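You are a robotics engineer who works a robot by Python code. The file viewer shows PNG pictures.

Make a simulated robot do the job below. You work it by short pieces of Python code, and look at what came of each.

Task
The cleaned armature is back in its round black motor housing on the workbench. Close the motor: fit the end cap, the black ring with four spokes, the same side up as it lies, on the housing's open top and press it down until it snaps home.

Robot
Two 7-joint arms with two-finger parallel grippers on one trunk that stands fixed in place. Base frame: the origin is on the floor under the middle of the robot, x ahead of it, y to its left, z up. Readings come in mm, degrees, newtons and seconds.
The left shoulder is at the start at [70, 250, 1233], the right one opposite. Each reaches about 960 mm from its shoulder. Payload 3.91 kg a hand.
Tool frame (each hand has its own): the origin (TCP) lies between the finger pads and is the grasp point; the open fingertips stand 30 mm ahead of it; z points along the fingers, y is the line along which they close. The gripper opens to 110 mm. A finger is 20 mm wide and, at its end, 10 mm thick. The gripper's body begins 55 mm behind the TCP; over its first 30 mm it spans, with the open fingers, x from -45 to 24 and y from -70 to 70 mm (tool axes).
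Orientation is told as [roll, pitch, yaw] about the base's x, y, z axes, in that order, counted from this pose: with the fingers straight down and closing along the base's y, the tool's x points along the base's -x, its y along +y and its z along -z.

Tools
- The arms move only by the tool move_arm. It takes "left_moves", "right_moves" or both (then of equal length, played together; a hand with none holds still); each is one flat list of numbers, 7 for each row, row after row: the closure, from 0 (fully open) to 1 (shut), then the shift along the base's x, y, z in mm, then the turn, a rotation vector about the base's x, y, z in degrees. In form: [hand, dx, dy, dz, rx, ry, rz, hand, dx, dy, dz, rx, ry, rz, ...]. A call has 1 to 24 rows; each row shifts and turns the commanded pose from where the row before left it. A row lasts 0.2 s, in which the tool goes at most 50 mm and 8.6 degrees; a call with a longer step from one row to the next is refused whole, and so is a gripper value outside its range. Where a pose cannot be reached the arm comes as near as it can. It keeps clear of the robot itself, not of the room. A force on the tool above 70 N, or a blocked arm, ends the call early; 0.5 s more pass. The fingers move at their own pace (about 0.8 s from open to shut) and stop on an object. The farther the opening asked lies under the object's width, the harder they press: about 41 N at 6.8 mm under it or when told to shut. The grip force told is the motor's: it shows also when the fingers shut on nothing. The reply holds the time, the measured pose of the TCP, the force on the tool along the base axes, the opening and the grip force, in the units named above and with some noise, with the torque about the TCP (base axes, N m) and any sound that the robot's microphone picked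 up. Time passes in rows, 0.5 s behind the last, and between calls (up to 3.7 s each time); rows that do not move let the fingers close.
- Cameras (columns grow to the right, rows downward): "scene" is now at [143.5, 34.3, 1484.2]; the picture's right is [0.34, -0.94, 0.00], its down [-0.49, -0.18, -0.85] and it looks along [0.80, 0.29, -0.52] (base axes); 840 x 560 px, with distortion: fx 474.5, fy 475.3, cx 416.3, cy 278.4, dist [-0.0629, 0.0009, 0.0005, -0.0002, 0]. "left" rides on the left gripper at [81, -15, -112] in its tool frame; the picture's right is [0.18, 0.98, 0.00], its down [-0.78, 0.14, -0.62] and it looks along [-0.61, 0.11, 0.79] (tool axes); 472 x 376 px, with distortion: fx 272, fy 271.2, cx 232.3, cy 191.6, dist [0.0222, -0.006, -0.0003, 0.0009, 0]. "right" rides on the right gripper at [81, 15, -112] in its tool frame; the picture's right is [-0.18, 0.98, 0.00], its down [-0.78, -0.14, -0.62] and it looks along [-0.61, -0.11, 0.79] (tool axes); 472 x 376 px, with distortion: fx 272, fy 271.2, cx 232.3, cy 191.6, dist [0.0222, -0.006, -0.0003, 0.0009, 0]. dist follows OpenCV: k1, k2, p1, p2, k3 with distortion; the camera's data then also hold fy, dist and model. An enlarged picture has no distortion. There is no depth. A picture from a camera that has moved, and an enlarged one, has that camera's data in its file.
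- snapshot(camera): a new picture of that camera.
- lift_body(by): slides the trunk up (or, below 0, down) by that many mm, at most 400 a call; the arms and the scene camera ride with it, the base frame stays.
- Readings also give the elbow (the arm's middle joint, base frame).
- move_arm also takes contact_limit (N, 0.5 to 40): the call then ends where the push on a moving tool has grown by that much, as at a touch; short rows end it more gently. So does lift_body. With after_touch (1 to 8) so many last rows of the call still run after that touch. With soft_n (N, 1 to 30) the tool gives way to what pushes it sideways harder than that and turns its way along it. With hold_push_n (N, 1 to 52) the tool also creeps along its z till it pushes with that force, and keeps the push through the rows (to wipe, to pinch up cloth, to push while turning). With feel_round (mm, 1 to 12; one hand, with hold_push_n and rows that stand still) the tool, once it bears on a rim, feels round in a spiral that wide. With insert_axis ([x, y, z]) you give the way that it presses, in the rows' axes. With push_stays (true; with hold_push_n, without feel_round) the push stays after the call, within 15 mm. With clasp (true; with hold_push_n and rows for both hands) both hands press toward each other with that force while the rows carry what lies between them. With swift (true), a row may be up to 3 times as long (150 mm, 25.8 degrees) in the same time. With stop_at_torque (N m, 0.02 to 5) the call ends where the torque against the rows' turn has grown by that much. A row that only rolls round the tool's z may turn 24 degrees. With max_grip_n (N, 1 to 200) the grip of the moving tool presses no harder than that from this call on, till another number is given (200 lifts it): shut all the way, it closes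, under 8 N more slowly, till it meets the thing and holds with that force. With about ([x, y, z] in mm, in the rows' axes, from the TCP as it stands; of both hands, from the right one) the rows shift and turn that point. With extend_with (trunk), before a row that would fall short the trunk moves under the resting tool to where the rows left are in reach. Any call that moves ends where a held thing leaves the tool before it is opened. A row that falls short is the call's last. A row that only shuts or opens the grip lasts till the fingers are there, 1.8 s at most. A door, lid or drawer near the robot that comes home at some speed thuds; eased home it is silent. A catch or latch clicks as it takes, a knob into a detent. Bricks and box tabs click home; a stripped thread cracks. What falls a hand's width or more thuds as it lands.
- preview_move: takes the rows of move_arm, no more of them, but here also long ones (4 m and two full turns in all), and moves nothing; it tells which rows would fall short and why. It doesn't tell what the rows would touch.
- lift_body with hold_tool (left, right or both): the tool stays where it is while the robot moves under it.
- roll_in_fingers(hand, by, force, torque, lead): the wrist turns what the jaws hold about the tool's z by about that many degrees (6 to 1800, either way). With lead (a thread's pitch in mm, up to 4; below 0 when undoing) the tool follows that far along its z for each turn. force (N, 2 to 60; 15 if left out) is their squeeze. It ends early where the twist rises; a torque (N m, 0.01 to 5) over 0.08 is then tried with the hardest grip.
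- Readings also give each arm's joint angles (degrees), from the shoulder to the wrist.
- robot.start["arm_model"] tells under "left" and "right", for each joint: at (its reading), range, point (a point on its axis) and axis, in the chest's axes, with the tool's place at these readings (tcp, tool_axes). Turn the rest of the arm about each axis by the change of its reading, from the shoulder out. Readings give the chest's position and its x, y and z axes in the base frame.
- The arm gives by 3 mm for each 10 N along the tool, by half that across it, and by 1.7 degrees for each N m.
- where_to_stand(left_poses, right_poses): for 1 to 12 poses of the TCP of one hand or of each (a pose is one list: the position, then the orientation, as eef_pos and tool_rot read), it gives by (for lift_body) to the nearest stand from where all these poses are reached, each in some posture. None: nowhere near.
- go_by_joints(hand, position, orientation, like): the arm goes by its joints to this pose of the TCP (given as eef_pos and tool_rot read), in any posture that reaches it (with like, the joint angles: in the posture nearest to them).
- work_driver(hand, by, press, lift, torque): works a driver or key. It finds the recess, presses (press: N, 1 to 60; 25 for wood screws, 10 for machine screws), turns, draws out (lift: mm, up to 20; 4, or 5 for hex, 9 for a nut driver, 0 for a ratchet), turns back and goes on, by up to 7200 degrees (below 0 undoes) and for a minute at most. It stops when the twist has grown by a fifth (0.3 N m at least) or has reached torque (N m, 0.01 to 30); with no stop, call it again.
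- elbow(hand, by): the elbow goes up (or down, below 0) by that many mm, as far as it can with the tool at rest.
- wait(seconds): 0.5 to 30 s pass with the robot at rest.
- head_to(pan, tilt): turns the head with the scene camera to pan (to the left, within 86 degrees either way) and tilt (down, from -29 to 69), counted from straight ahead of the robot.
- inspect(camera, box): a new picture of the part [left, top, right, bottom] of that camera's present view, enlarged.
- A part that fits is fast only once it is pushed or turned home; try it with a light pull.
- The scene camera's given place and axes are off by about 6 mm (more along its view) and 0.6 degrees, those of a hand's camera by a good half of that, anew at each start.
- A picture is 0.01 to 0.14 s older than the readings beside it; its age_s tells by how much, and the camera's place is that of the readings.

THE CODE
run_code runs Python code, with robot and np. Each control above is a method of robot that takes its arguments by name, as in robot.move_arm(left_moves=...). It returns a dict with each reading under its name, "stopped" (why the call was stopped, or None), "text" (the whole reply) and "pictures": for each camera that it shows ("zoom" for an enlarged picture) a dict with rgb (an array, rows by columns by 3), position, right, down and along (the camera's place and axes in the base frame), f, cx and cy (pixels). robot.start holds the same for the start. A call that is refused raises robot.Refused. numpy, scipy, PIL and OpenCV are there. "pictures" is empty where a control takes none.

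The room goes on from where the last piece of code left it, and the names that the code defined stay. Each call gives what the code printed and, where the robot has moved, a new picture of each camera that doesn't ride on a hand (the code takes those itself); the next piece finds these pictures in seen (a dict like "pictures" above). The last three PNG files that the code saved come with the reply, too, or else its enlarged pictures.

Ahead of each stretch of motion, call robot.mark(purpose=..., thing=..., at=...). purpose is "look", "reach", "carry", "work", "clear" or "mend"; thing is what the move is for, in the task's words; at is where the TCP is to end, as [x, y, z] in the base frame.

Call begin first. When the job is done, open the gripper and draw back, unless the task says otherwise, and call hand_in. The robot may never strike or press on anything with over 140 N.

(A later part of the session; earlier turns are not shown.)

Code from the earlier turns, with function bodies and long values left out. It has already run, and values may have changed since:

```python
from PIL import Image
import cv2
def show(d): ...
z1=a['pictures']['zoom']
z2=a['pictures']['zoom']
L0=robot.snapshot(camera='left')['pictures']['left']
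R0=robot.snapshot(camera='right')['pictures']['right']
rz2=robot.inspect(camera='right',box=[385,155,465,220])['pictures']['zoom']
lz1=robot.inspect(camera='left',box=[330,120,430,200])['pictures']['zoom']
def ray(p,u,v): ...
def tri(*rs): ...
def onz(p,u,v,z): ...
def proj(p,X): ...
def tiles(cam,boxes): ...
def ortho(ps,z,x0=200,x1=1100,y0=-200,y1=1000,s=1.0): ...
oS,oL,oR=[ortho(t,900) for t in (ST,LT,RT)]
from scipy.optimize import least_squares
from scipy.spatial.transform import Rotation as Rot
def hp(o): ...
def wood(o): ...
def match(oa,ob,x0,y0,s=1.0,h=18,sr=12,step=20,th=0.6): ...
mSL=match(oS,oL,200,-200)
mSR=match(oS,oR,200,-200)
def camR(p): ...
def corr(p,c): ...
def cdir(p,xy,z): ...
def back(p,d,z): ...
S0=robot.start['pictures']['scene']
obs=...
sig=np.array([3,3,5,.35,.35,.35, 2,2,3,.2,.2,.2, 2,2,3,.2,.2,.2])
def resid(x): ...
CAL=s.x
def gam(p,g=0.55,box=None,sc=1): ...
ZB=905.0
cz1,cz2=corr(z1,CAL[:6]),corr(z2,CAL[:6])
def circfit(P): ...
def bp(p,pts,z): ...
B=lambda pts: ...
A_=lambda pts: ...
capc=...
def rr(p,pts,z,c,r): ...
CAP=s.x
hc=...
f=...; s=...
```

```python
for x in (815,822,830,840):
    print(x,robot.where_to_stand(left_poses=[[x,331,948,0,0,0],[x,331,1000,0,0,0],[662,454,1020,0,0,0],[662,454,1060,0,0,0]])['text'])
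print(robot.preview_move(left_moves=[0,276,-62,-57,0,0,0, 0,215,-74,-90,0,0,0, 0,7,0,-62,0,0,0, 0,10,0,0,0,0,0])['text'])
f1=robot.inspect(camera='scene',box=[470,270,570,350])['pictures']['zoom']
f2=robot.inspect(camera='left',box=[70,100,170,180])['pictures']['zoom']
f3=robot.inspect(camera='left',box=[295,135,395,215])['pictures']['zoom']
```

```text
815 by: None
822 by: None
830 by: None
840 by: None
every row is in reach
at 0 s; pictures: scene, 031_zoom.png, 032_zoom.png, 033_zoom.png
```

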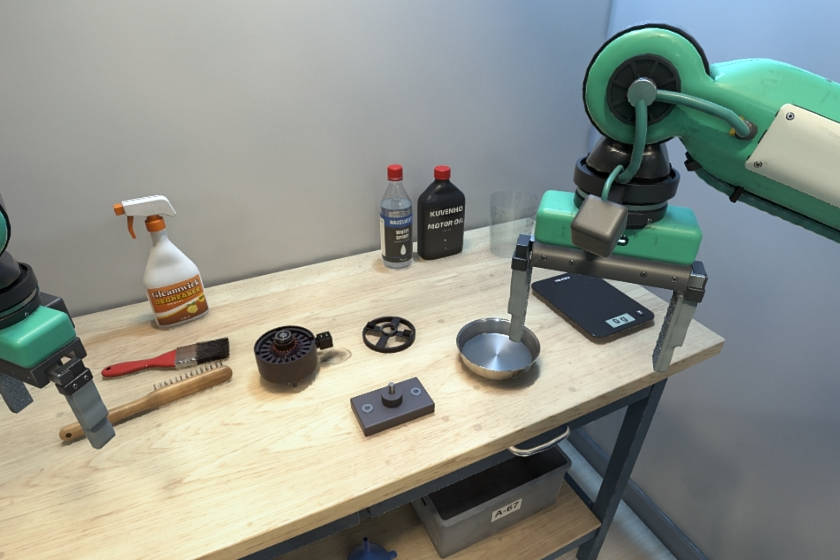

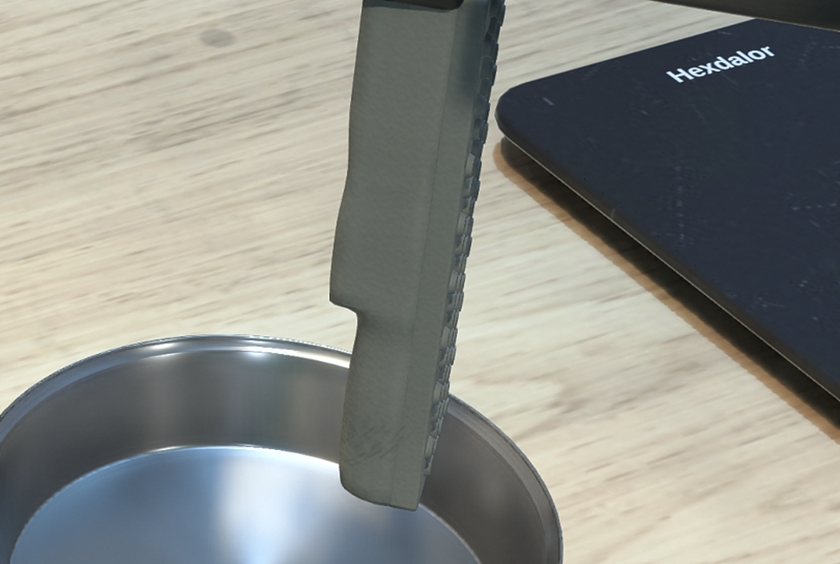

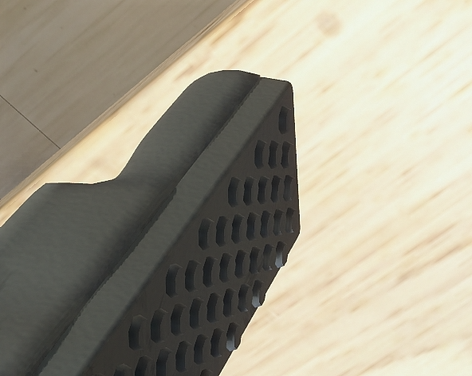

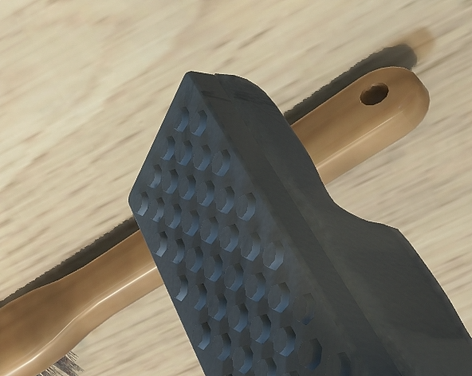

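```python
for x in (835,840,845,850,860):
    print(x,robot.preview_move(left_moves=[0,276,-62,-57,0,0,0, 0,215,-74,-90,0,0,0, 0,7,0,-62,0,0,0, 0,x-822,0,0,0,0,0])['text'])
for pose in ([662,454,1020,0,0,0],[780,331,948,0,0,0],[800,331,948,0,0,0],[822,331,948,0,0,0],[822,331,948,0,-5,0],[822,331,948,0,-10,0],[822,331,948,0,-15,0]):
    print(pose,robot.where_to_stand(left_poses=[pose])['text'])
```

```text
835 every row is in reach
840 left hand would fall short: row 4 (row 4: joint 4 at its end (1 is at the shoulder); short by 8.0 mm and 0.0 degrees; no clear posture reaches the last pose from here; it does with the tool turned by [21.0, -21.0, 0.0] degrees about the base axes; with extend_with the robot looks for a place from which the rows are in reach)
845 left hand would fall short: row 4 (row 4: the arm is stretched; short by 13.0 mm and 0.0 degrees; no clear posture reaches the last pose from here; it does with the tool turned by [21.0, -21.0, 0.0] degrees about the base axes; with extend_with the robot looks for a place from which the rows are in reach)
850 left hand would fall short: row 4 (row 4: the arm is stretched; short by 18.0 mm and 0.0 degrees; no clear posture reaches the last pose from here; it does with the tool turned by [0.0, -30.0, 0.0] degrees about the base axes; with extend_with the robot looks for a place from which the rows are in reach)
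860 left hand would fall short: row 4 (row 4: the arm is stretched; short by 28.0 mm and 0.0 degrees; no clear posture reaches the last pose from here; it does with the tool turned by [0.0, -30.0, 0.0] degrees about the base axes; with extend_with the robot looks for a place from which the rows are in reach)
[662, 454, 1020, 0, 0, 0] by: 0.0
[780, 331, 948, 0, 0, 0] by: 0.0
[800, 331, 948, 0, 0, 0] by: None
[822, 331, 948, 0, 0, 0] by: None
[822, 331, 948, 0, -5, 0] by: None
[822, 331, 948, 0, -10, 0] by: -100.0
[822, 331, 948, 0, -15, 0] by: -100.0
at 0 s; pictures: scene
```

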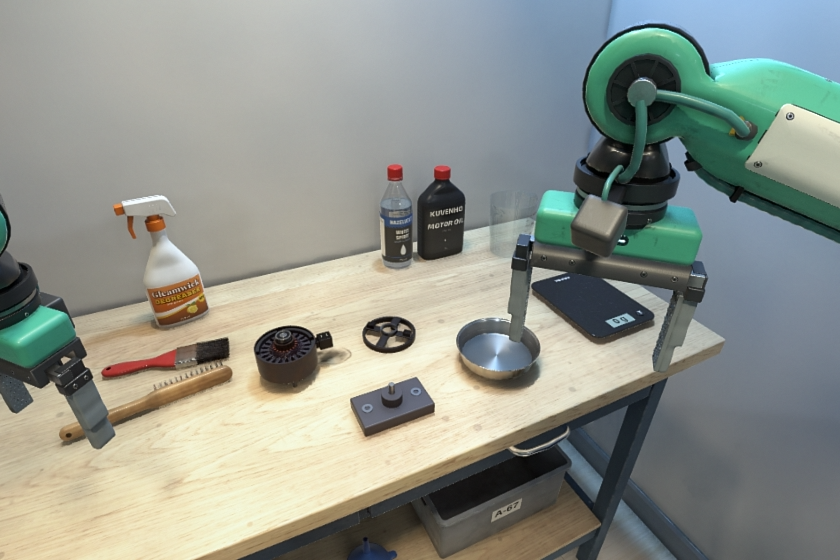

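```python
def prof(n):
    t=np.linspace(0,1,n+1);s=0.5*t+0.5*(3*t**2-2*t**3);return np.diff(s)
def rows(d,rot=(0,0,0),g0=0,g1=None,n=None,step=40):
    d=np.array(d,float);rot=np.array(rot,float)
    if g1 is None:g1=g0
    if n is None:n=int(max(2,np.ceil(1.25*np.linalg.norm(d)/step),np.ceil(1.25*np.linalg.norm(rot)/7)))
    w=prof(n);c=np.cumsum(w);out=[]
    for wi,ci in zip(w,c): out+=[float(np.clip(g0+(g1-g0)*ci,0,1))]+list(map(float,d*wi))+list(map(float,rot*wi))
    return out
robot.mark(purpose='reach',thing='end cap',at=[822,331,948])
r=robot.move_arm(left_moves=rows(np.array([600,398,1100])-robot.start['left_eef_pos'],step=45));print(r['text']);P1=r
L1=robot.snapshot(camera='left')['pictures']['left']
Image.fromarray(L1['rgb']).resize((944,752),Image.LANCZOS).save('l1.png')
```

```text
clock: 3.2
left_eef_pos: [600.4, 397.5, 1099.9]
left_tool_rot: [-0.2, 0.1, -0.1]
left_wrist_force: [0.8, 0.4, -0.9]
left_wrist_torque: [0.0, -0.02, -0.04]
left_opening: 110.1
left_finger_force: 0.1
left_joint angles: [77.1, 58.3, -63.0, 95.3, 84.5, -106.3, 34.6]
left_elbow: [291.3, 579.1, 1190.4]
right_eef_pos: [500.0, 1.7, 1245.8]
right_tool_rot: [-0.2, 0.0, 0.0]
right_wrist_force: [0.6, -1.1, -0.5]
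right_wrist_torque: [-0.02, -0.01, -0.04]
right_opening: 110.1
right_finger_force: 0.1
right_joint angles: [105.0, 17.5, -76.8, 98.2, -72.9, 105.0, -95.4]
right_elbow: [440.5, -352.0, 1336.6]
left joints allow a turn about the tool's z of: [200.0, -140.0]
trunk travel left (down, up): [-668.0, 272.0]
chest position: [4.5, 1.3, 1231.9]
chest axes: [[1.0, -0.0001, -0.004], [0.0, 1.0, -0.0013], [0.004, 0.0013, 1.0]]
head pan, tilt: [19.6, 31.1]
at 3 s; pictures: scene, l1.png
```

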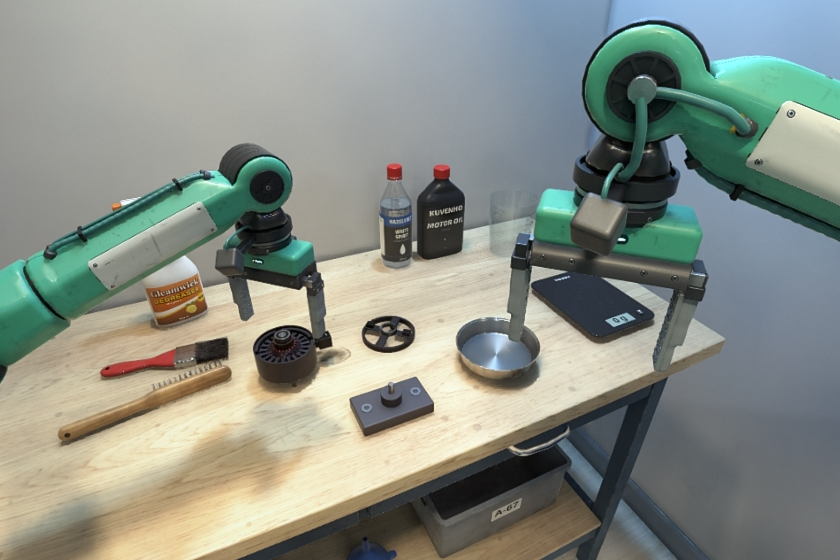

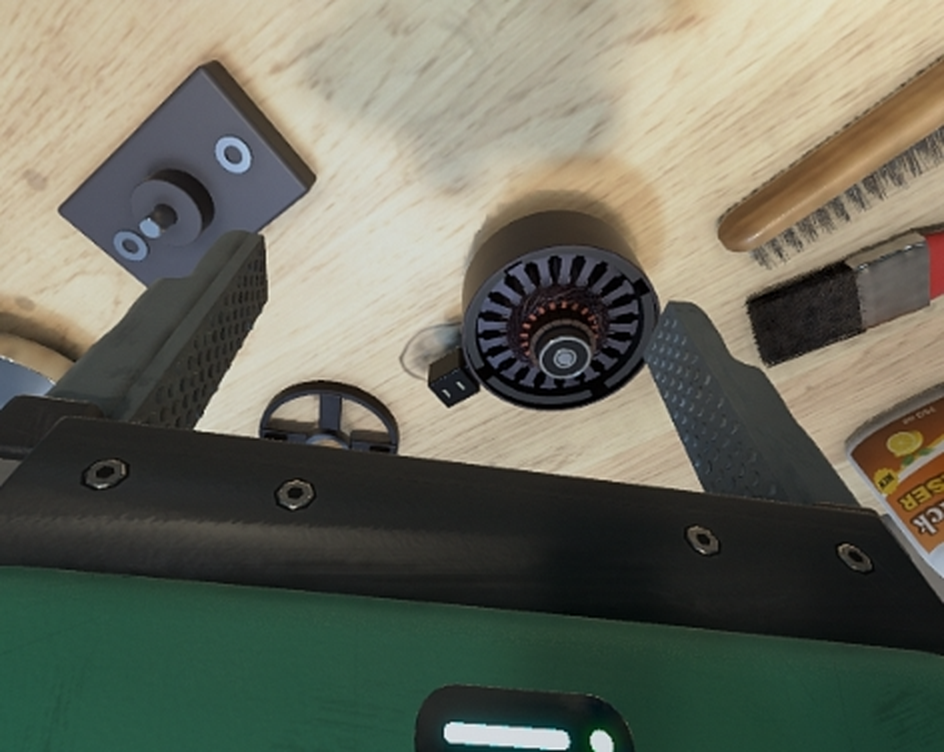

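```python
LT1=tiles('left',[[x,y,x+160,y+128] for x,y in [(0,0),(0,100),(130,110),(150,0),(312,0),(312,110),(200,105)]])
h1=robot.inspect(camera='left',box=[205,100,345,212])['pictures']['zoom']
c1=robot.inspect(camera='left',box=[122,175,208,240])['pictures']['zoom']
sf1=robot.inspect(camera='scene',box=[215,260,345,350])['pictures']['zoom']
show(h1)
oL1=ortho(LT1,900)
mSL1=match(oS,oL1,200,-200);mLL1=match(oL,oL1,200,-200);print(len(mSL1),len(mLL1))
obs=[(S0,0,cdir(S0,mSL[:,:2],900),L0,1,cdir(L0,mSL[:,2:4],900)),(S0,0,cdir(S0,mSL1[:,:2],900),LT1[0],1,cdir(LT1[0],mSL1[:,2:4],900)),(L0,1,cdir(L0,mLL1[:,:2],900),LT1[0],1,cdir(LT1[0],mLL1[:,2:4],900))]
print((mLL1[:,2:4]-mLL1[:,:2]).mean(0),(mSL1[:,2:4]-mSL1[:,:2]).mean(0))
s=least_squares(resid,np.r_[np.zeros(18),900],loss='soft_l1');print(s.x.round(2),np.sqrt(np.diag(np.linalg.inv(s.jac.T@s.jac))).round(2),np.median(np.abs(s.fun[18:]))*.4)
CAL=s.x
Image.fromarray(gam(h1,0.5,None,2)).save('a.png');Image.fromarray(gam(c1,0.5,None,2)).save('b.png');Image.fromarray(sf1['rgb']).save('c.png')
```

```text
position [ 518.   381.9 1213. ]
right [-0.1779  0.9841 -0.0038]
down [0.7767 0.1428 0.6135]
along [ 0.6043  0.1062 -0.7897]
f 912.8
cx 93.5
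cy 307.4
age_s 0.029
35 18
[-4.30352791 -0.48571204] [-1.43558852 -3.8752136 ]
[  0.3   -3.05   0.35  -0.15   0.18   0.18   0.03  -1.02   0.6   -0.27  -0.28   0.34   0.     0.     0.     0.     0.     0.   906.41] [1.71 2.28 2.57 0.04 0.04 0.03 1.68 2.15 2.63 0.05 0.04 0.04 2.   2.   3.   0.2  0.2  0.2  2.49] 0.12917310792531111
at 3 s; pictures: a.png, b.png, c.png
```

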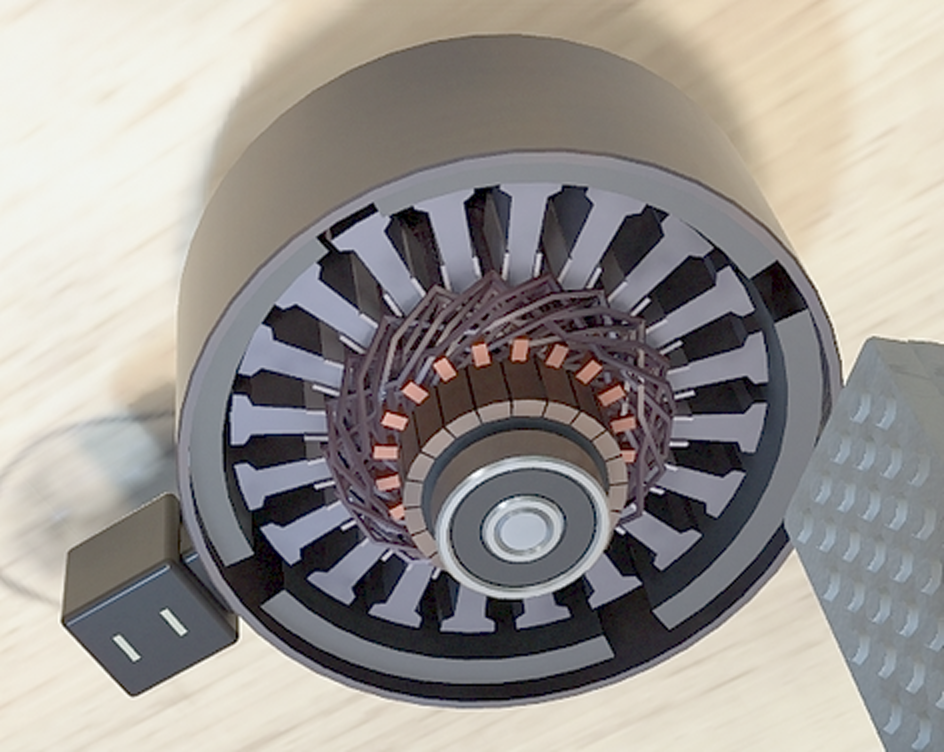

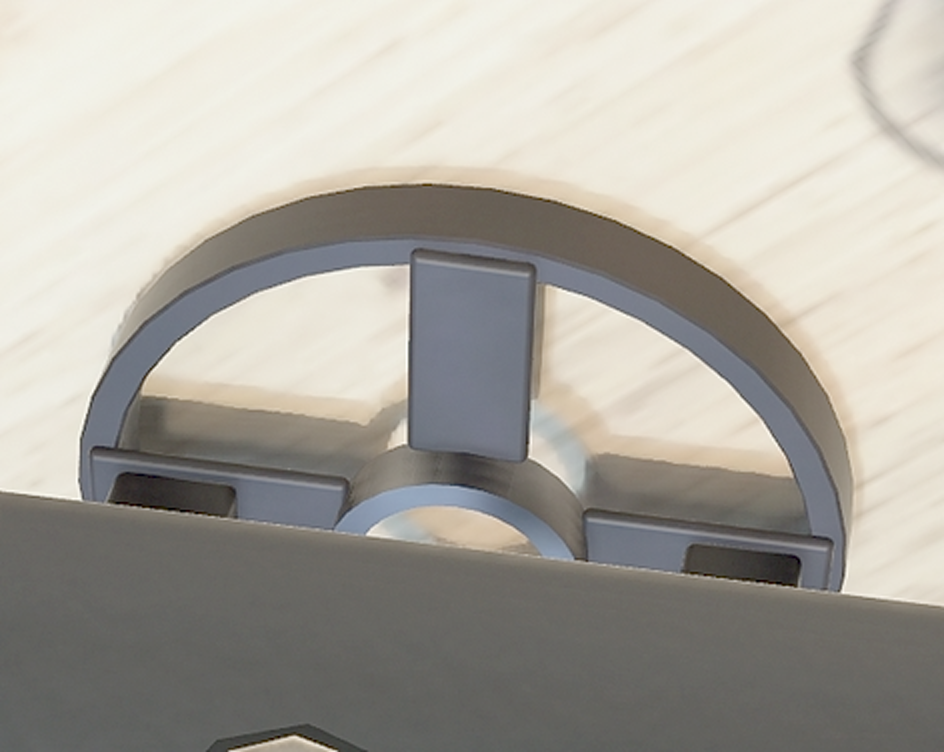

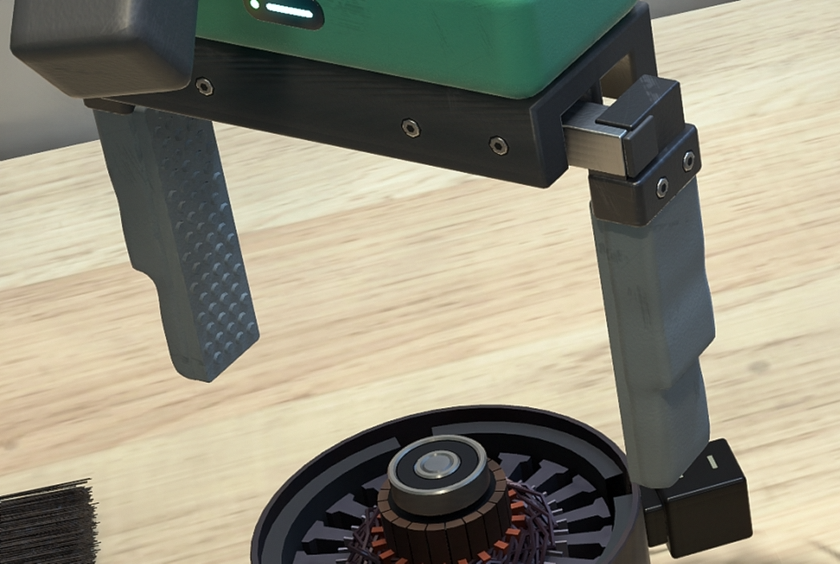

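```python
def wood(o):
    o=cv2.GaussianBlur(o,(0,0),1).astype(int)
    return (o[...,0]>105)&(o[...,1]>95)&(o[...,2]>75)&(o[...,0]>=o[...,2])
mSL1=match(oS,oL1,200,-200,h=14,step=15);mLL1=match(oL,oL1,200,-200,h=14,step=15);print(len(mSL1),len(mLL1))
obs=[(S0,0,cdir(S0,mSL[:,:2],900),L0,1,cdir(L0,mSL[:,2:4],900)),(S0,0,cdir(S0,mSL1[:,:2],900),LT1[0],1,cdir(LT1[0],mSL1[:,2:4],900)),(L0,1,cdir(L0,mLL1[:,:2],900),LT1[0],1,cdir(LT1[0],mLL1[:,2:4],900))]
s=least_squares(resid,np.r_[np.zeros(18),900],loss='soft_l1');print(s.x.round(2),np.sqrt(np.diag(np.linalg.inv(s.jac.T@s.jac))).round(2),np.median(np.abs(s.fun[18:]))*.4)
CAL=s.x
for p in [L1]+LT1[:3]+[h1,c1]: print(p['position'],p['right'],p['along'])
for p in [L0,lz1,f2,f3]: print(p['position'],p['right'],p['along'])
# tool-frame camera
def toolR(rot): return Rot.from_euler('xyz',rot,degrees=True).as_matrix()@np.diag([-1,1,-1])
Rt=toolR(robot.start['left_tool_rot']);print((Rt.T@camR(L0)).T,(toolR(P1['left_tool_rot']).T@camR(L1)).T)
RC=Rot.from_matrix(np.array([[0.1785,0.9839,0],[-0.7760,0.1408,-0.6148],[-0.6049,0.1097,0.7887]]).T).as_matrix()
def tcam(p):
    q=dict(p);q['position']=np.array([81,-15,-112.]);q['right'],q['down'],q['along']=RC.T;return q
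print(proj(tcam(f2),[[10,-55,30],[-10,-55,30]]),proj(tcam(f3),[[10,55,30],[-10,55,30]]))
print(bp(tcam(f2),[(291,81),(300,230)],30),bp(tcam(f3),[(188,71),(128,200)],30))
print(bp(corr(tcam(f2),CAL[6:12]),[(291,81),(300,230)],30),bp(corr(tcam(f3),CAL[6:12]),[(188,71),(128,200)],30))
Image.fromarray(oL1[::-1,::-1]).save('a.png')
```

```text
99 43
[  0.14  -3.34   0.43  -0.17   0.18   0.18  -0.06  -1.08   0.61  -0.28  -0.25   0.35   0.     0.     0.     0.     0.     0.   906.46] [1.69 2.31 2.57 0.03 0.03 0.03 1.68 2.21 2.64 0.03 0.03 0.03 2.   2.   3.   0.2  0.2  0.2  2.52] 0.14075563064400853
[ 518.   381.9 1213. ] [-0.1779  0.9841 -0.0038] [ 0.6043  0.1062 -0.7897]
[ 518.   381.9 1213. ] [-0.1779  0.9841 -0.0038] [ 0.6043  0.1062 -0.7897]
[ 518.   381.9 1213. ] [-0.1779  0.9841 -0.0038] [ 0.6043  0.1062 -0.7897]
[ 518.   381.9 1213. ] [-0.1779  0.9841 -0.0038] [ 0.6043  0.1062 -0.7897]
[ 518.   381.9 1213. ] [-0.1779  0.9841 -0.0038] [ 0.6043  0.1062 -0.7897]
[ 518.   381.9 1213. ] [-0.1779  0.9841 -0.0038] [ 0.6043  0.1062 -0.7897]
[ 243.7  452.1 1270.2] [-0.1777  0.9841 -0.0008] [ 0.6047  0.1086 -0.789 ]
[ 243.7  452.1 1270.2] [-0.1777  0.9841 -0.0008] [ 0.6047  0.1086 -0.789 ]
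[ 243.7  452.1 1270.2] [-0.1777  0.9841 -0.0008] [ 0.6047  0.1086 -0.789 ]
[ 243.7  452.1 1270.2] [-0.1777  0.9841 -0.0008] [ 0.6047  0.1086 -0.789 ]
[[ 0.17941564  0.98378625 -0.00232093]
 [-0.77517991  0.13990513 -0.616146  ]
 [-0.60588568  0.112405    0.78755616]] [[ 0.1796104   0.98379637  0.0006794 ]
 [-0.77537764  0.14200826 -0.61535368]
 [-0.60549109  0.11000677  0.78826523]]
[[319.47257476 108.96348832]
 [324.27658702 254.92512477]] [[151.8259663   90.41354619]
 [ 95.1376118  216.07769283]]
[[ 12.92601273 -58.146096    30.        ]
 [ -6.88545456 -57.89512676  30.        ]] [[13.46164784 58.39683778 30.        ]
 [-6.65749792 58.41301165 30.        ]]
[[ 13.4626597  -58.38015031  30.        ]
 [ -6.28574903 -58.30899766  30.        ]] [[13.05037188 57.51325778 30.        ]
 [-7.02213832 57.42573709 30.        ]]
at 3 s; pictures: a.png
```

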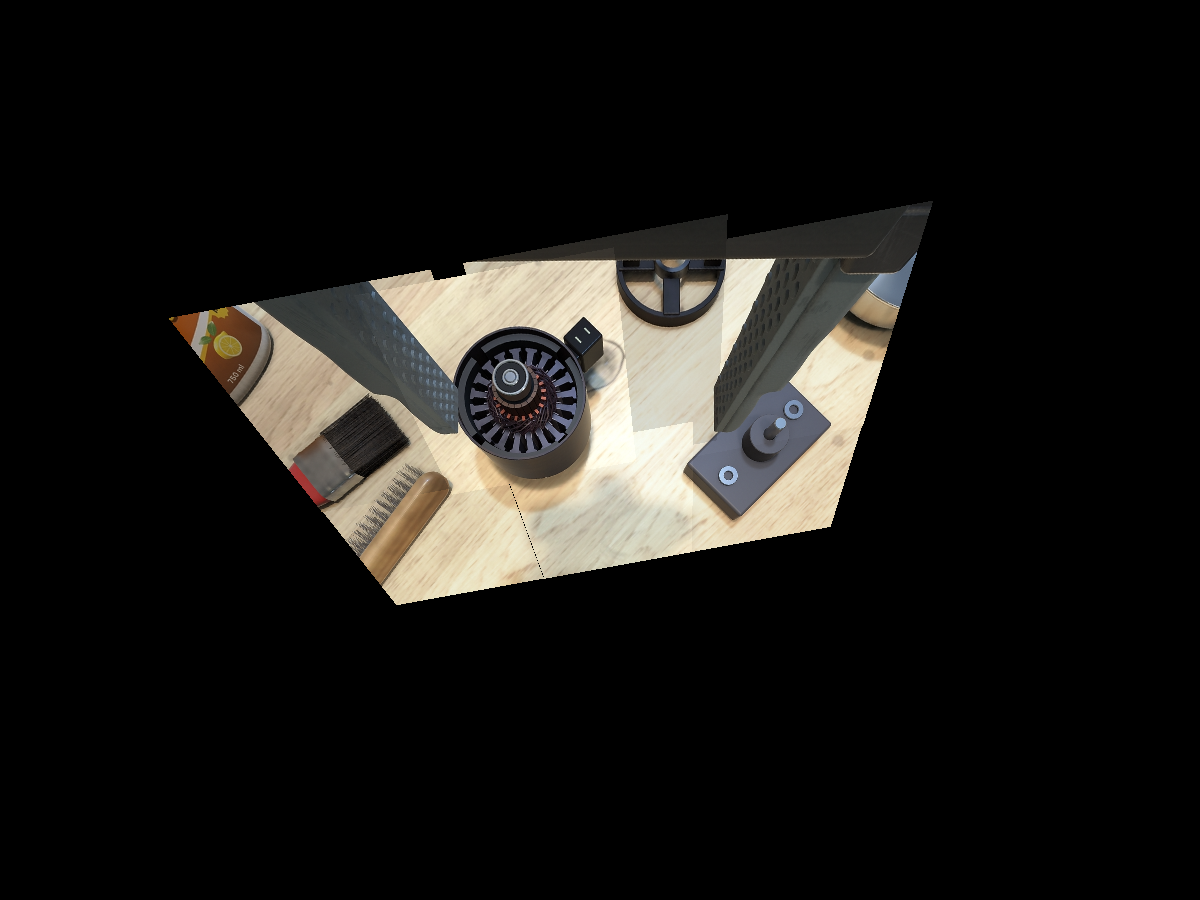

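```python
ZB=CAL[18]
H2=lambda pts:[((u+.5)/2-.5,(v+.5)/2-.5) for u,v in pts]
hl={'top':H2([(178,440),(215,325),(300,230),(400,175),(540,149),(650,168),(750,220),(820,300),(780,560),(700,638),(600,688),(470,708),(350,688),(250,628),(195,545)]),
'bot':H2([(190,250),(250,150),(350,72),(500,34),(620,60),(700,120)]),
'brg':H2([(435,530),(470,472),(532,455),(590,477),(612,525),(580,580),(520,599),(460,580)])}
cz1=corr(z1,CAL[:6]);ch1=corr(h1,CAL[6:12]);cz2=corr(z2,CAL[:6]);cc1=corr(c1,CAL[6:12])
f=lambda x:np.concatenate([np.r_[rr(p,d['top'],x[6],x[:2],x[2]),rr(p,d['bot'],x[3],x[:2],x[2]),rr(p,d['brg'],x[4],x[:2],x[5])] for p,d in((cz1,hc),(ch1,hl))])
s=least_squares(f,[662,454,52,930,990,13,975]);print('c,R,zbot,zbrg,Rb,ztop',s.x.round(1),np.abs(s.fun).max(),s.fun.std());HOU=s.x
print(tri(ray(cz1,*A_([(386,152)])[0]),ray(ch1,*H2([(523,528)])[0])))
cl={'bot':H2([(140,295),(250,218),(430,183),(600,210),(750,298),(830,400)]),'top':H2([(80,470),(130,335),(250,262),(400,237),(560,258),(700,322),(800,420),(845,550)]),'hub':H2([(340,520),(390,490),(445,484),(520,503),(570,548)])}
f=lambda x:np.concatenate([np.r_[rr(p,d['top'],ZB+x[3],x[:2],x[2]),rr(p,d['bot'],ZB,x[:2],x[2]),rr(p,d['hub'],ZB+x[4],x[:2],x[5])] for p,d in((cz2,capc),(cc1,cl))])
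s=least_squares(f,[822,331,52,10,20,17]);print('cap',s.x.round(1),np.abs(s.fun).max(),s.fun.std());CAP=s.x
```

```text
c,R,zbot,zbrg,Rb,ztop [664.7 456.9  51.6 927.8 990.1  13.2 971.3] 1.1764622300563232 0.43080964490324347
(array([664.5, 456.8, 990.2]), [0.3, 0.3])
cap [819.2 329.2  51.5  10.5  19.4  16.8] 1.0561872157836163 0.37429898129798267
at 3 s; pictures: none, as the robot has not moved
```

```python
robot.mark(purpose='reach',thing='end cap',at=[823,330,950])
r=robot.move_arm(left_moves=rows(np.array([822,330,990])-np.array([600,398,1100]),step=42));print(r['text']);P2=r
L2=robot.snapshot(camera='left')['pictures']['left'];show(L2)
c2=robot.inspect(camera='left',box=[130,20,330,180])['pictures']['zoom']
sc2=robot.inspect(camera='scene',box=[335,285,445,360])['pictures']['zoom'];show(sc2)
Image.fromarray(L2['rgb']).resize((944,752),Image.LANCZOS).save('a.png');Image.fromarray(gam(c2,0.5,None,2)).save('b.png');Image.fromarray(gam(sc2,0.6)).save('c.png')
```

```text
clock: 6.1
left_eef_pos: [821.9, 328.1, 991.5]
left_tool_rot: [-0.2, 0.1, -0.1]
left_wrist_force: [-0.2, -0.4, 0.9]
left_wrist_torque: [-0.04, -0.01, 0.02]
left_opening: 110.1
left_finger_force: 0.0
left_joint angles: [81.1, 20.3, -69.7, 31.9, 71.0, -91.6, 9.8]
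left_elbow: [450.6, 372.1, 1181.6]
right_eef_pos: [500.0, 1.4, 1245.9]
right_tool_rot: [-0.2, 0.0, 0.0]
right_wrist_force: [0.4, -0.2, 0.0]
right_wrist_torque: [-0.02, -0.01, 0.02]
right_opening: 110.1
right_finger_force: 0.2
right_joint angles: [104.9, 17.5, -76.8, 98.4, -72.9, 104.9, -95.3]
right_elbow: [440.3, -351.8, 1335.2]
left joints allow a turn about the tool's z of: [180.0, -160.0]
trunk travel left (down, up): [-668.0, 272.0]
chest position: [5.4, 0.2, 1232.9]
chest axes: [[1.0, -0.0001, -0.0047], [0.0001, 1.0, -0.0008], [0.0047, 0.0008, 1.0]]
head pan, tilt: [19.6, 31.1]
position [ 740.1  312.9 1104.3]
right [-0.1772  0.9842 -0.0008]
down [0.7768 0.1403 0.6139]
along [ 0.6044  0.1081 -0.7893]
f 272.0
cx 232.3
cy 191.6
fy 271.2
dist [ 0.0222 -0.006  -0.0003  0.0009  0.    ]
model radial
age_s 0.04
position [ 146.5   33.1 1484. ]
right [ 0.3361 -0.9418 -0.0008]
down [-0.4906 -0.1743 -0.8538]
along [ 0.804   0.2874 -0.5206]
f 3560.7
cx 618.2
cy -49.3
age_s 0.042
at 6 s; pictures: scene, a.png, b.png, c.png
```

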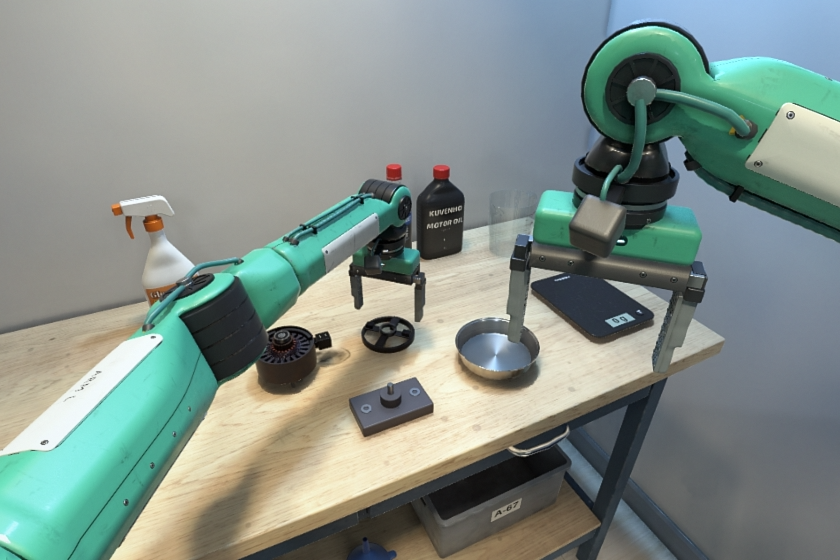

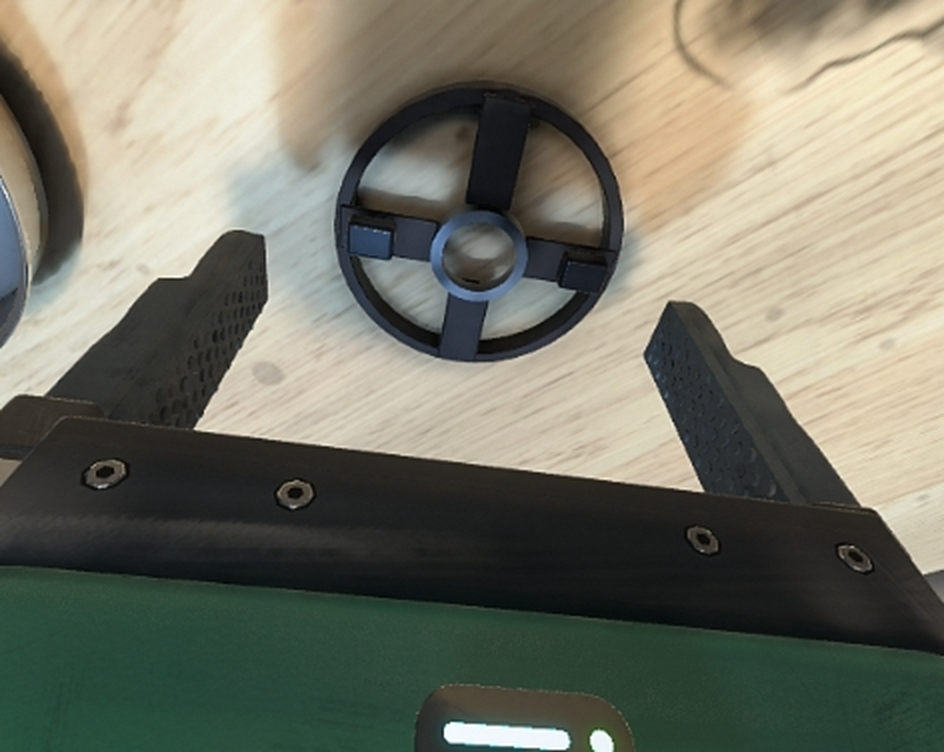

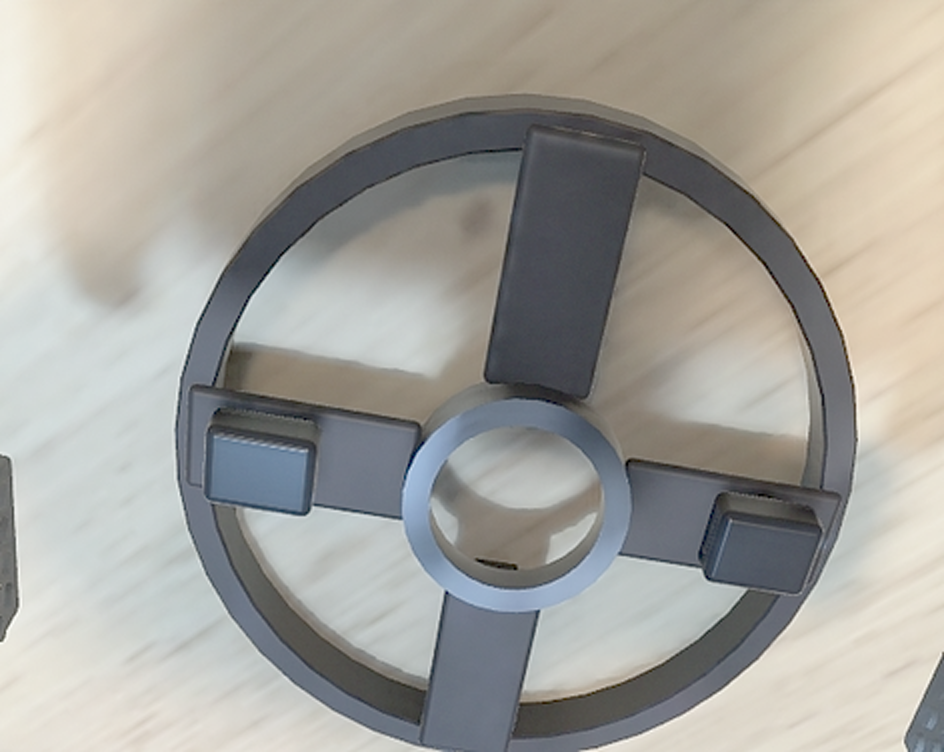

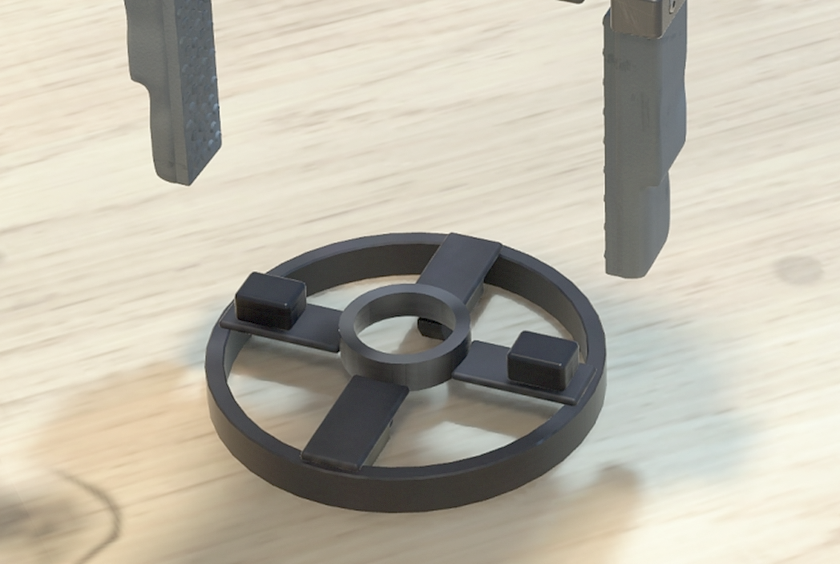

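```python
def at(p,pose):
    q=dict(p)
    for k in('position','right','down','along'):q[k]=pose[k]
    return q
cs=corr(sc2,CAL[:6]);cl2=corr(c2,CAL[6:12])
print('f+ near',tri(ray(cs,189,185),ray(at(f3,cl2),188,71)))
print('f+ far',tri(ray(cs,221,146),ray(at(f3,cl2),128,200)))
print('f- near',tri(ray(cs,606,274),ray(at(f2,cl2),291,81)))
print('hub',tri(ray(cs,404.5,323),ray(cl2,*H2([(516,507)])[0])))
print('blk+',tri(ray(cs,271,288),ray(cl2,*H2([(765,558)])[0])))
print('blk-',tri(ray(cs,543,348),ray(cl2,*H2([(259,475)])[0])))
print('spoke corners',tri(ray(cs,302,455),ray(cl2,*H2([(644,149)])[0])),tri(ray(cs,359,466),ray(cl2,*H2([(528,129)])[0])))
c2p={'top':H2([(177,430),(215,290),(300,183),(420,120),(520,108),(700,160),(800,260),(856,420),(790,640),(700,715),(320,712),(220,600)]),'hub':H2([(402,505),(440,425),(520,398),(600,432),(630,505),(590,585),(515,611),(435,578)])}
f=lambda x:np.concatenate([np.r_[rr(p,d['top'],x[3],x[:2],x[2]),rr(p,d['hub'],x[4],x[:2],x[5])] for p,d in((cz2,capc),(cc1,cl),(cl2,c2p))])
s=least_squares(f,[822,331,52,916,926,17]);print('cap',s.x.round(1),np.abs(s.fun).max(),s.fun.std())
```

```text
f+ near (array([806.2, 382.2, 966. ]), [0.9, 0.9])
f+ far (array([826.8, 383. , 964.3]), [0.9, 0.9])
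f- near (array([806.5, 269.8, 964.8]), [0.3, 0.3])
hub (array([821.9, 331.1, 923.2]), [0.6, 0.6])
blk+ (array([823. , 369.7, 924.4]), [1.0, 1.0])
blk- (array([822.9, 293. , 924. ]), [0.4, 0.4])
spoke corners (array([772.4, 338.9, 916.1]), [0.9, 0.9]) (array([772.6, 323.4, 916.6]), [0.8, 0.8])
cap [821.9 330.6  52.1 914.9 923.6  17.1] 3.3146727900713557 1.026413950966735
at 6 s; pictures: none, as the robot has not moved
```

```python
mv=rows([5,4.5,-47],n=5,g0=0,g1=0.05)
pv=robot.preview_move(left_moves=mv)['text'];print(pv)
if 'every row' in pv:
    robot.mark(purpose='reach',thing='end cap',at=[827,334,943])
    r=robot.move_arm(left_moves=mv);print(r['text']);P3=r
    L3=robot.snapshot(camera='left')['pictures']['left']
    c3=robot.inspect(camera='left',box=[100,40,360,240])['pictures']['zoom']
    sc3=robot.inspect(camera='scene',box=[345,300,435,360])['pictures']['zoom']
    Image.fromarray(gam(c3,0.5,None,2)).save('b.png');Image.fromarray(gam(sc3,0.5,[100,100,760,500],2)).save('c.png')
```

```text
every row is in reach
clock: 8.5
left_eef_pos: [826.2, 333.6, 944.2]
left_tool_rot: [0.0, -0.1, 0.0]
left_wrist_force: [0.2, -0.3, 1.0]
left_wrist_torque: [0.01, 0.01, 0.0]
left_opening: 104.1
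left_finger_force: 0.0
left_joint angles: [78.8, 17.0, -69.2, 23.9, 69.7, -86.7, 5.5]
left_elbow: [449.0, 351.7, 1166.1]
right_eef_pos: [501.1, 1.9, 1245.4]
right_tool_rot: [-0.2, 0.0, 0.0]
right_wrist_force: [0.3, 0.2, -0.2]
right_wrist_torque: [-0.01, 0.0, 0.01]
right_opening: 110.1
right_finger_force: 0.2
right_joint angles: [104.9, 17.5, -76.9, 98.4, -72.9, 104.9, -95.3]
right_elbow: [440.3, -351.8, 1335.2]
left joints allow a turn about the tool's z of: [170.0, -170.0]
trunk travel left (down, up): [-668.0, 272.0]
chest position: [5.6, -0.1, 1232.9]
chest axes: [[1.0, 0.0, -0.0049], [0.0, 1.0, -0.0006], [0.0049, 0.0006, 1.0]]
head pan, tilt: [19.6, 31.1]
at 8 s; pictures: scene, b.png, c.png
```

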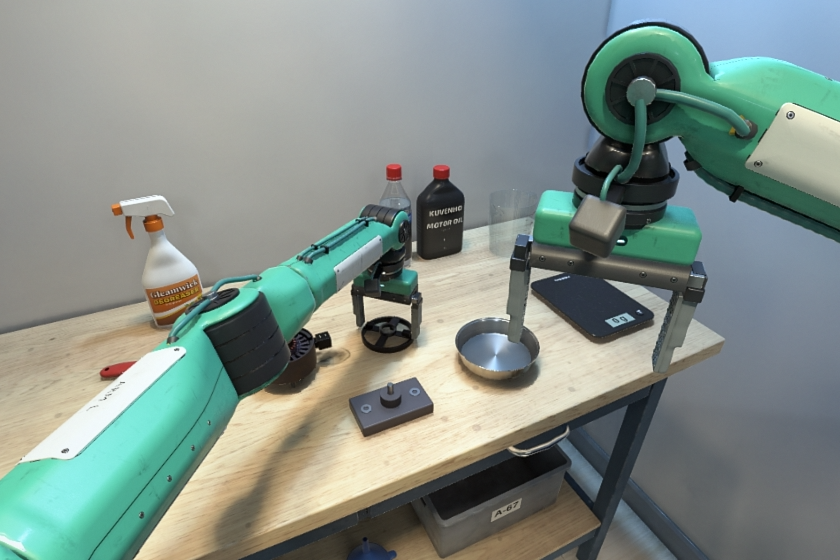

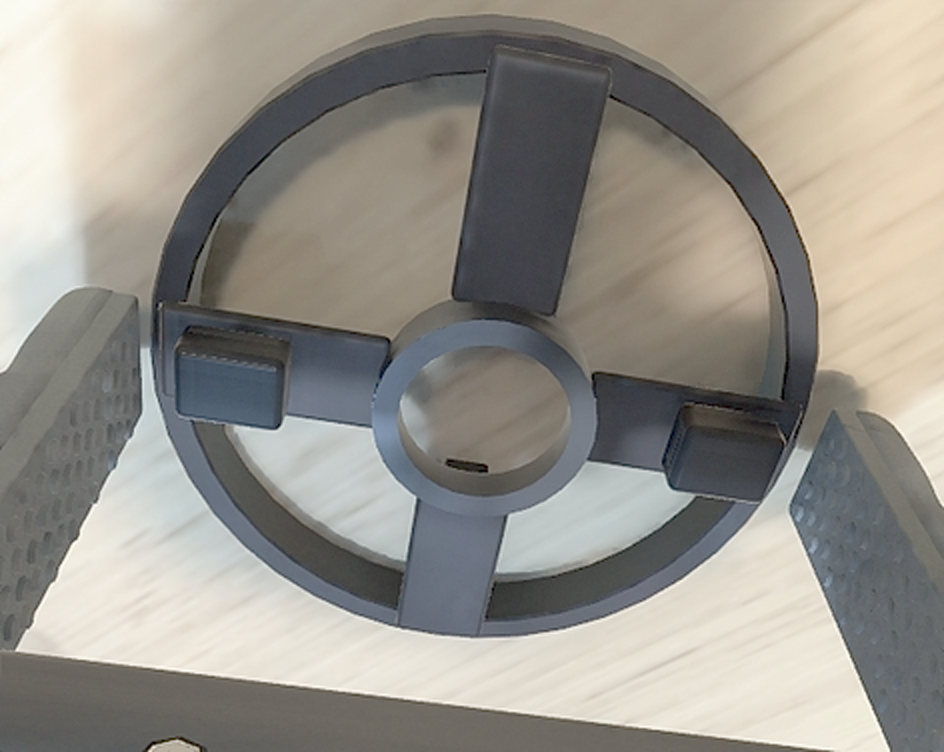

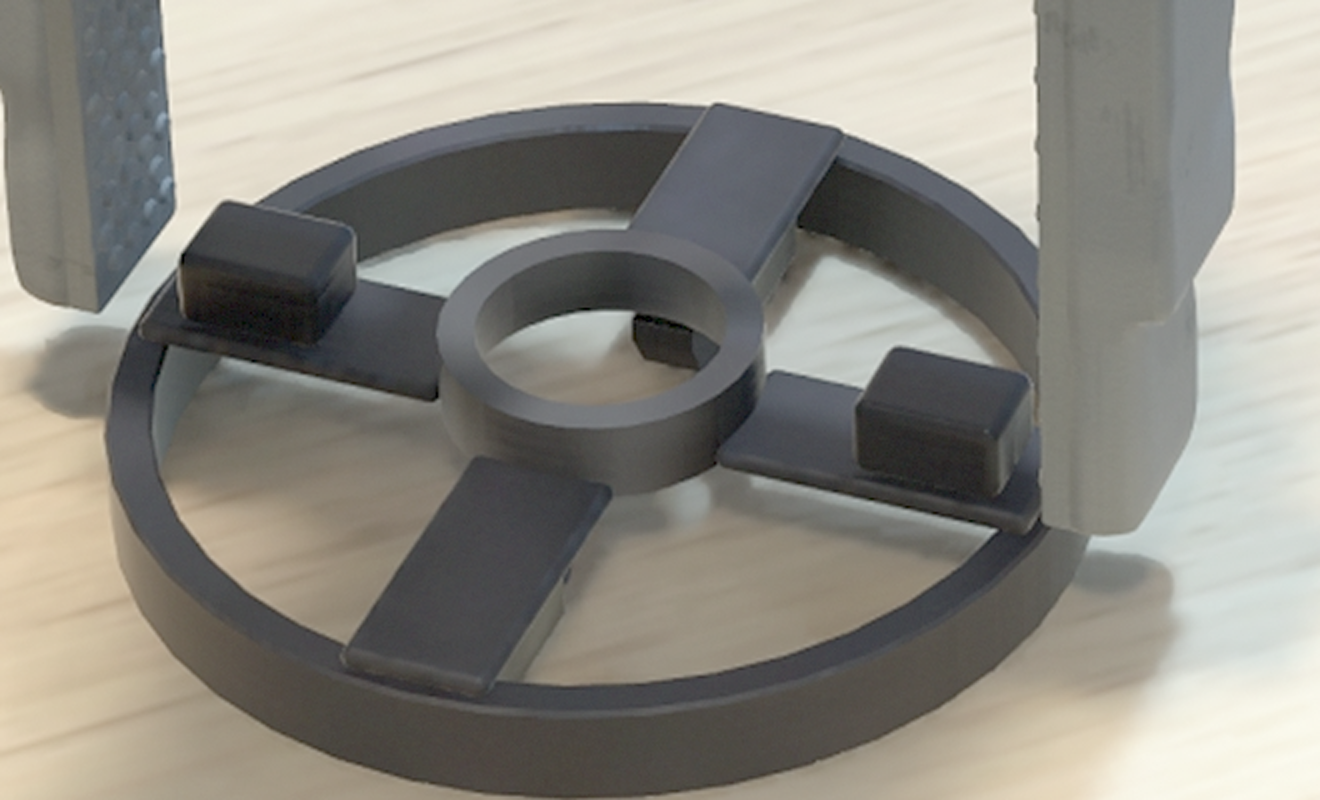

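```python
cs=corr(sc3,CAL[:6]);cl3=corr(c3,CAL[6:12])
C_=lambda u,v:(100+(u+.5)/2-.5,100+(v+.5)/2-.5)
for n,a,b in [('f+near',(99,311),(835,408)),('f+far',(175,210),(790,510)),('f-near',(1041,523),(138,296)),('sp+near',(140,325),(802,404)),('sp-near',(1030,518),(160,306)),('hub',(602,328),(485,419))]:
    print(n,tri(ray(cs,*C_(*a)),ray(cl3,*H2([b])[0])))
```

```text
f+near (array([812.1, 384.6, 919.7]), [1.2, 1.2])
f+far (array([833. , 385.6, 917.9]), [1.3, 1.3])
f-near (array([813.4, 278.8, 917.6]), [0.3, 0.3])
sp+near (array([813.3, 380.4, 917.9]), [1.0, 1.0])
sp-near (array([815.7, 281.2, 915.6]), [0.7, 0.7])
hub (array([822.7, 331.5, 922.3]), [1.0, 1.0])
at 8 s; pictures: none, as the robot has not moved
```

```python
G=0.32
r=robot.move_arm(left_moves=[G,0,0,0,0,0,0]);print(r['text']);P4=r
c4=robot.inspect(camera='left',box=[100,40,360,240])['pictures']['zoom']
sc4=robot.inspect(camera='scene',box=[345,300,435,360])['pictures']['zoom']
Image.fromarray(gam(c4,0.5,None,2)).save('b.png');Image.fromarray(gam(sc4,0.5,[100,100,760,500],2)).save('c.png')
```

```text
clock: 9.0
left_eef_pos: [827.2, 334.5, 945.3]
left_tool_rot: [-0.1, 0.0, 0.0]
left_wrist_force: [0.3, 0.1, -1.1]
left_mean force: [-0.49, -0.25, 0.13]
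left_wrist_torque: [0.01, -0.01, 0.03]
left_opening: 91.2
left_finger_force: 41.3
left_joint angles: [78.8, 17.0, -69.1, 23.8, 69.7, -86.8, 5.4]
left_elbow: [449.0, 351.7, 1166.1]
right_eef_pos: [501.2, 1.9, 1245.3]
right_tool_rot: [-0.2, 0.1, 0.0]
right_wrist_force: [0.9, -0.2, -0.1]
right_mean force: [0.23, -0.28, -0.16]
right_wrist_torque: [-0.03, 0.0, 0.02]
right_opening: 110.1
right_finger_force: 0.1
right_joint angles: [104.9, 17.5, -76.9, 98.4, -72.9, 104.9, -95.3]
right_elbow: [440.3, -351.8, 1335.2]
left joints allow a turn about the tool's z of: [170.0, -170.0]
trunk travel left (down, up): [-668.0, 272.0]
chest position: [5.7, 0.0, 1232.9]
chest axes: [[1.0, 0.0, -0.005], [0.0, 1.0, -0.0006], [0.005, 0.0006, 1.0]]
head pan, tilt: [19.6, 31.1]
at 9 s; pictures: scene, b.png, c.png
```

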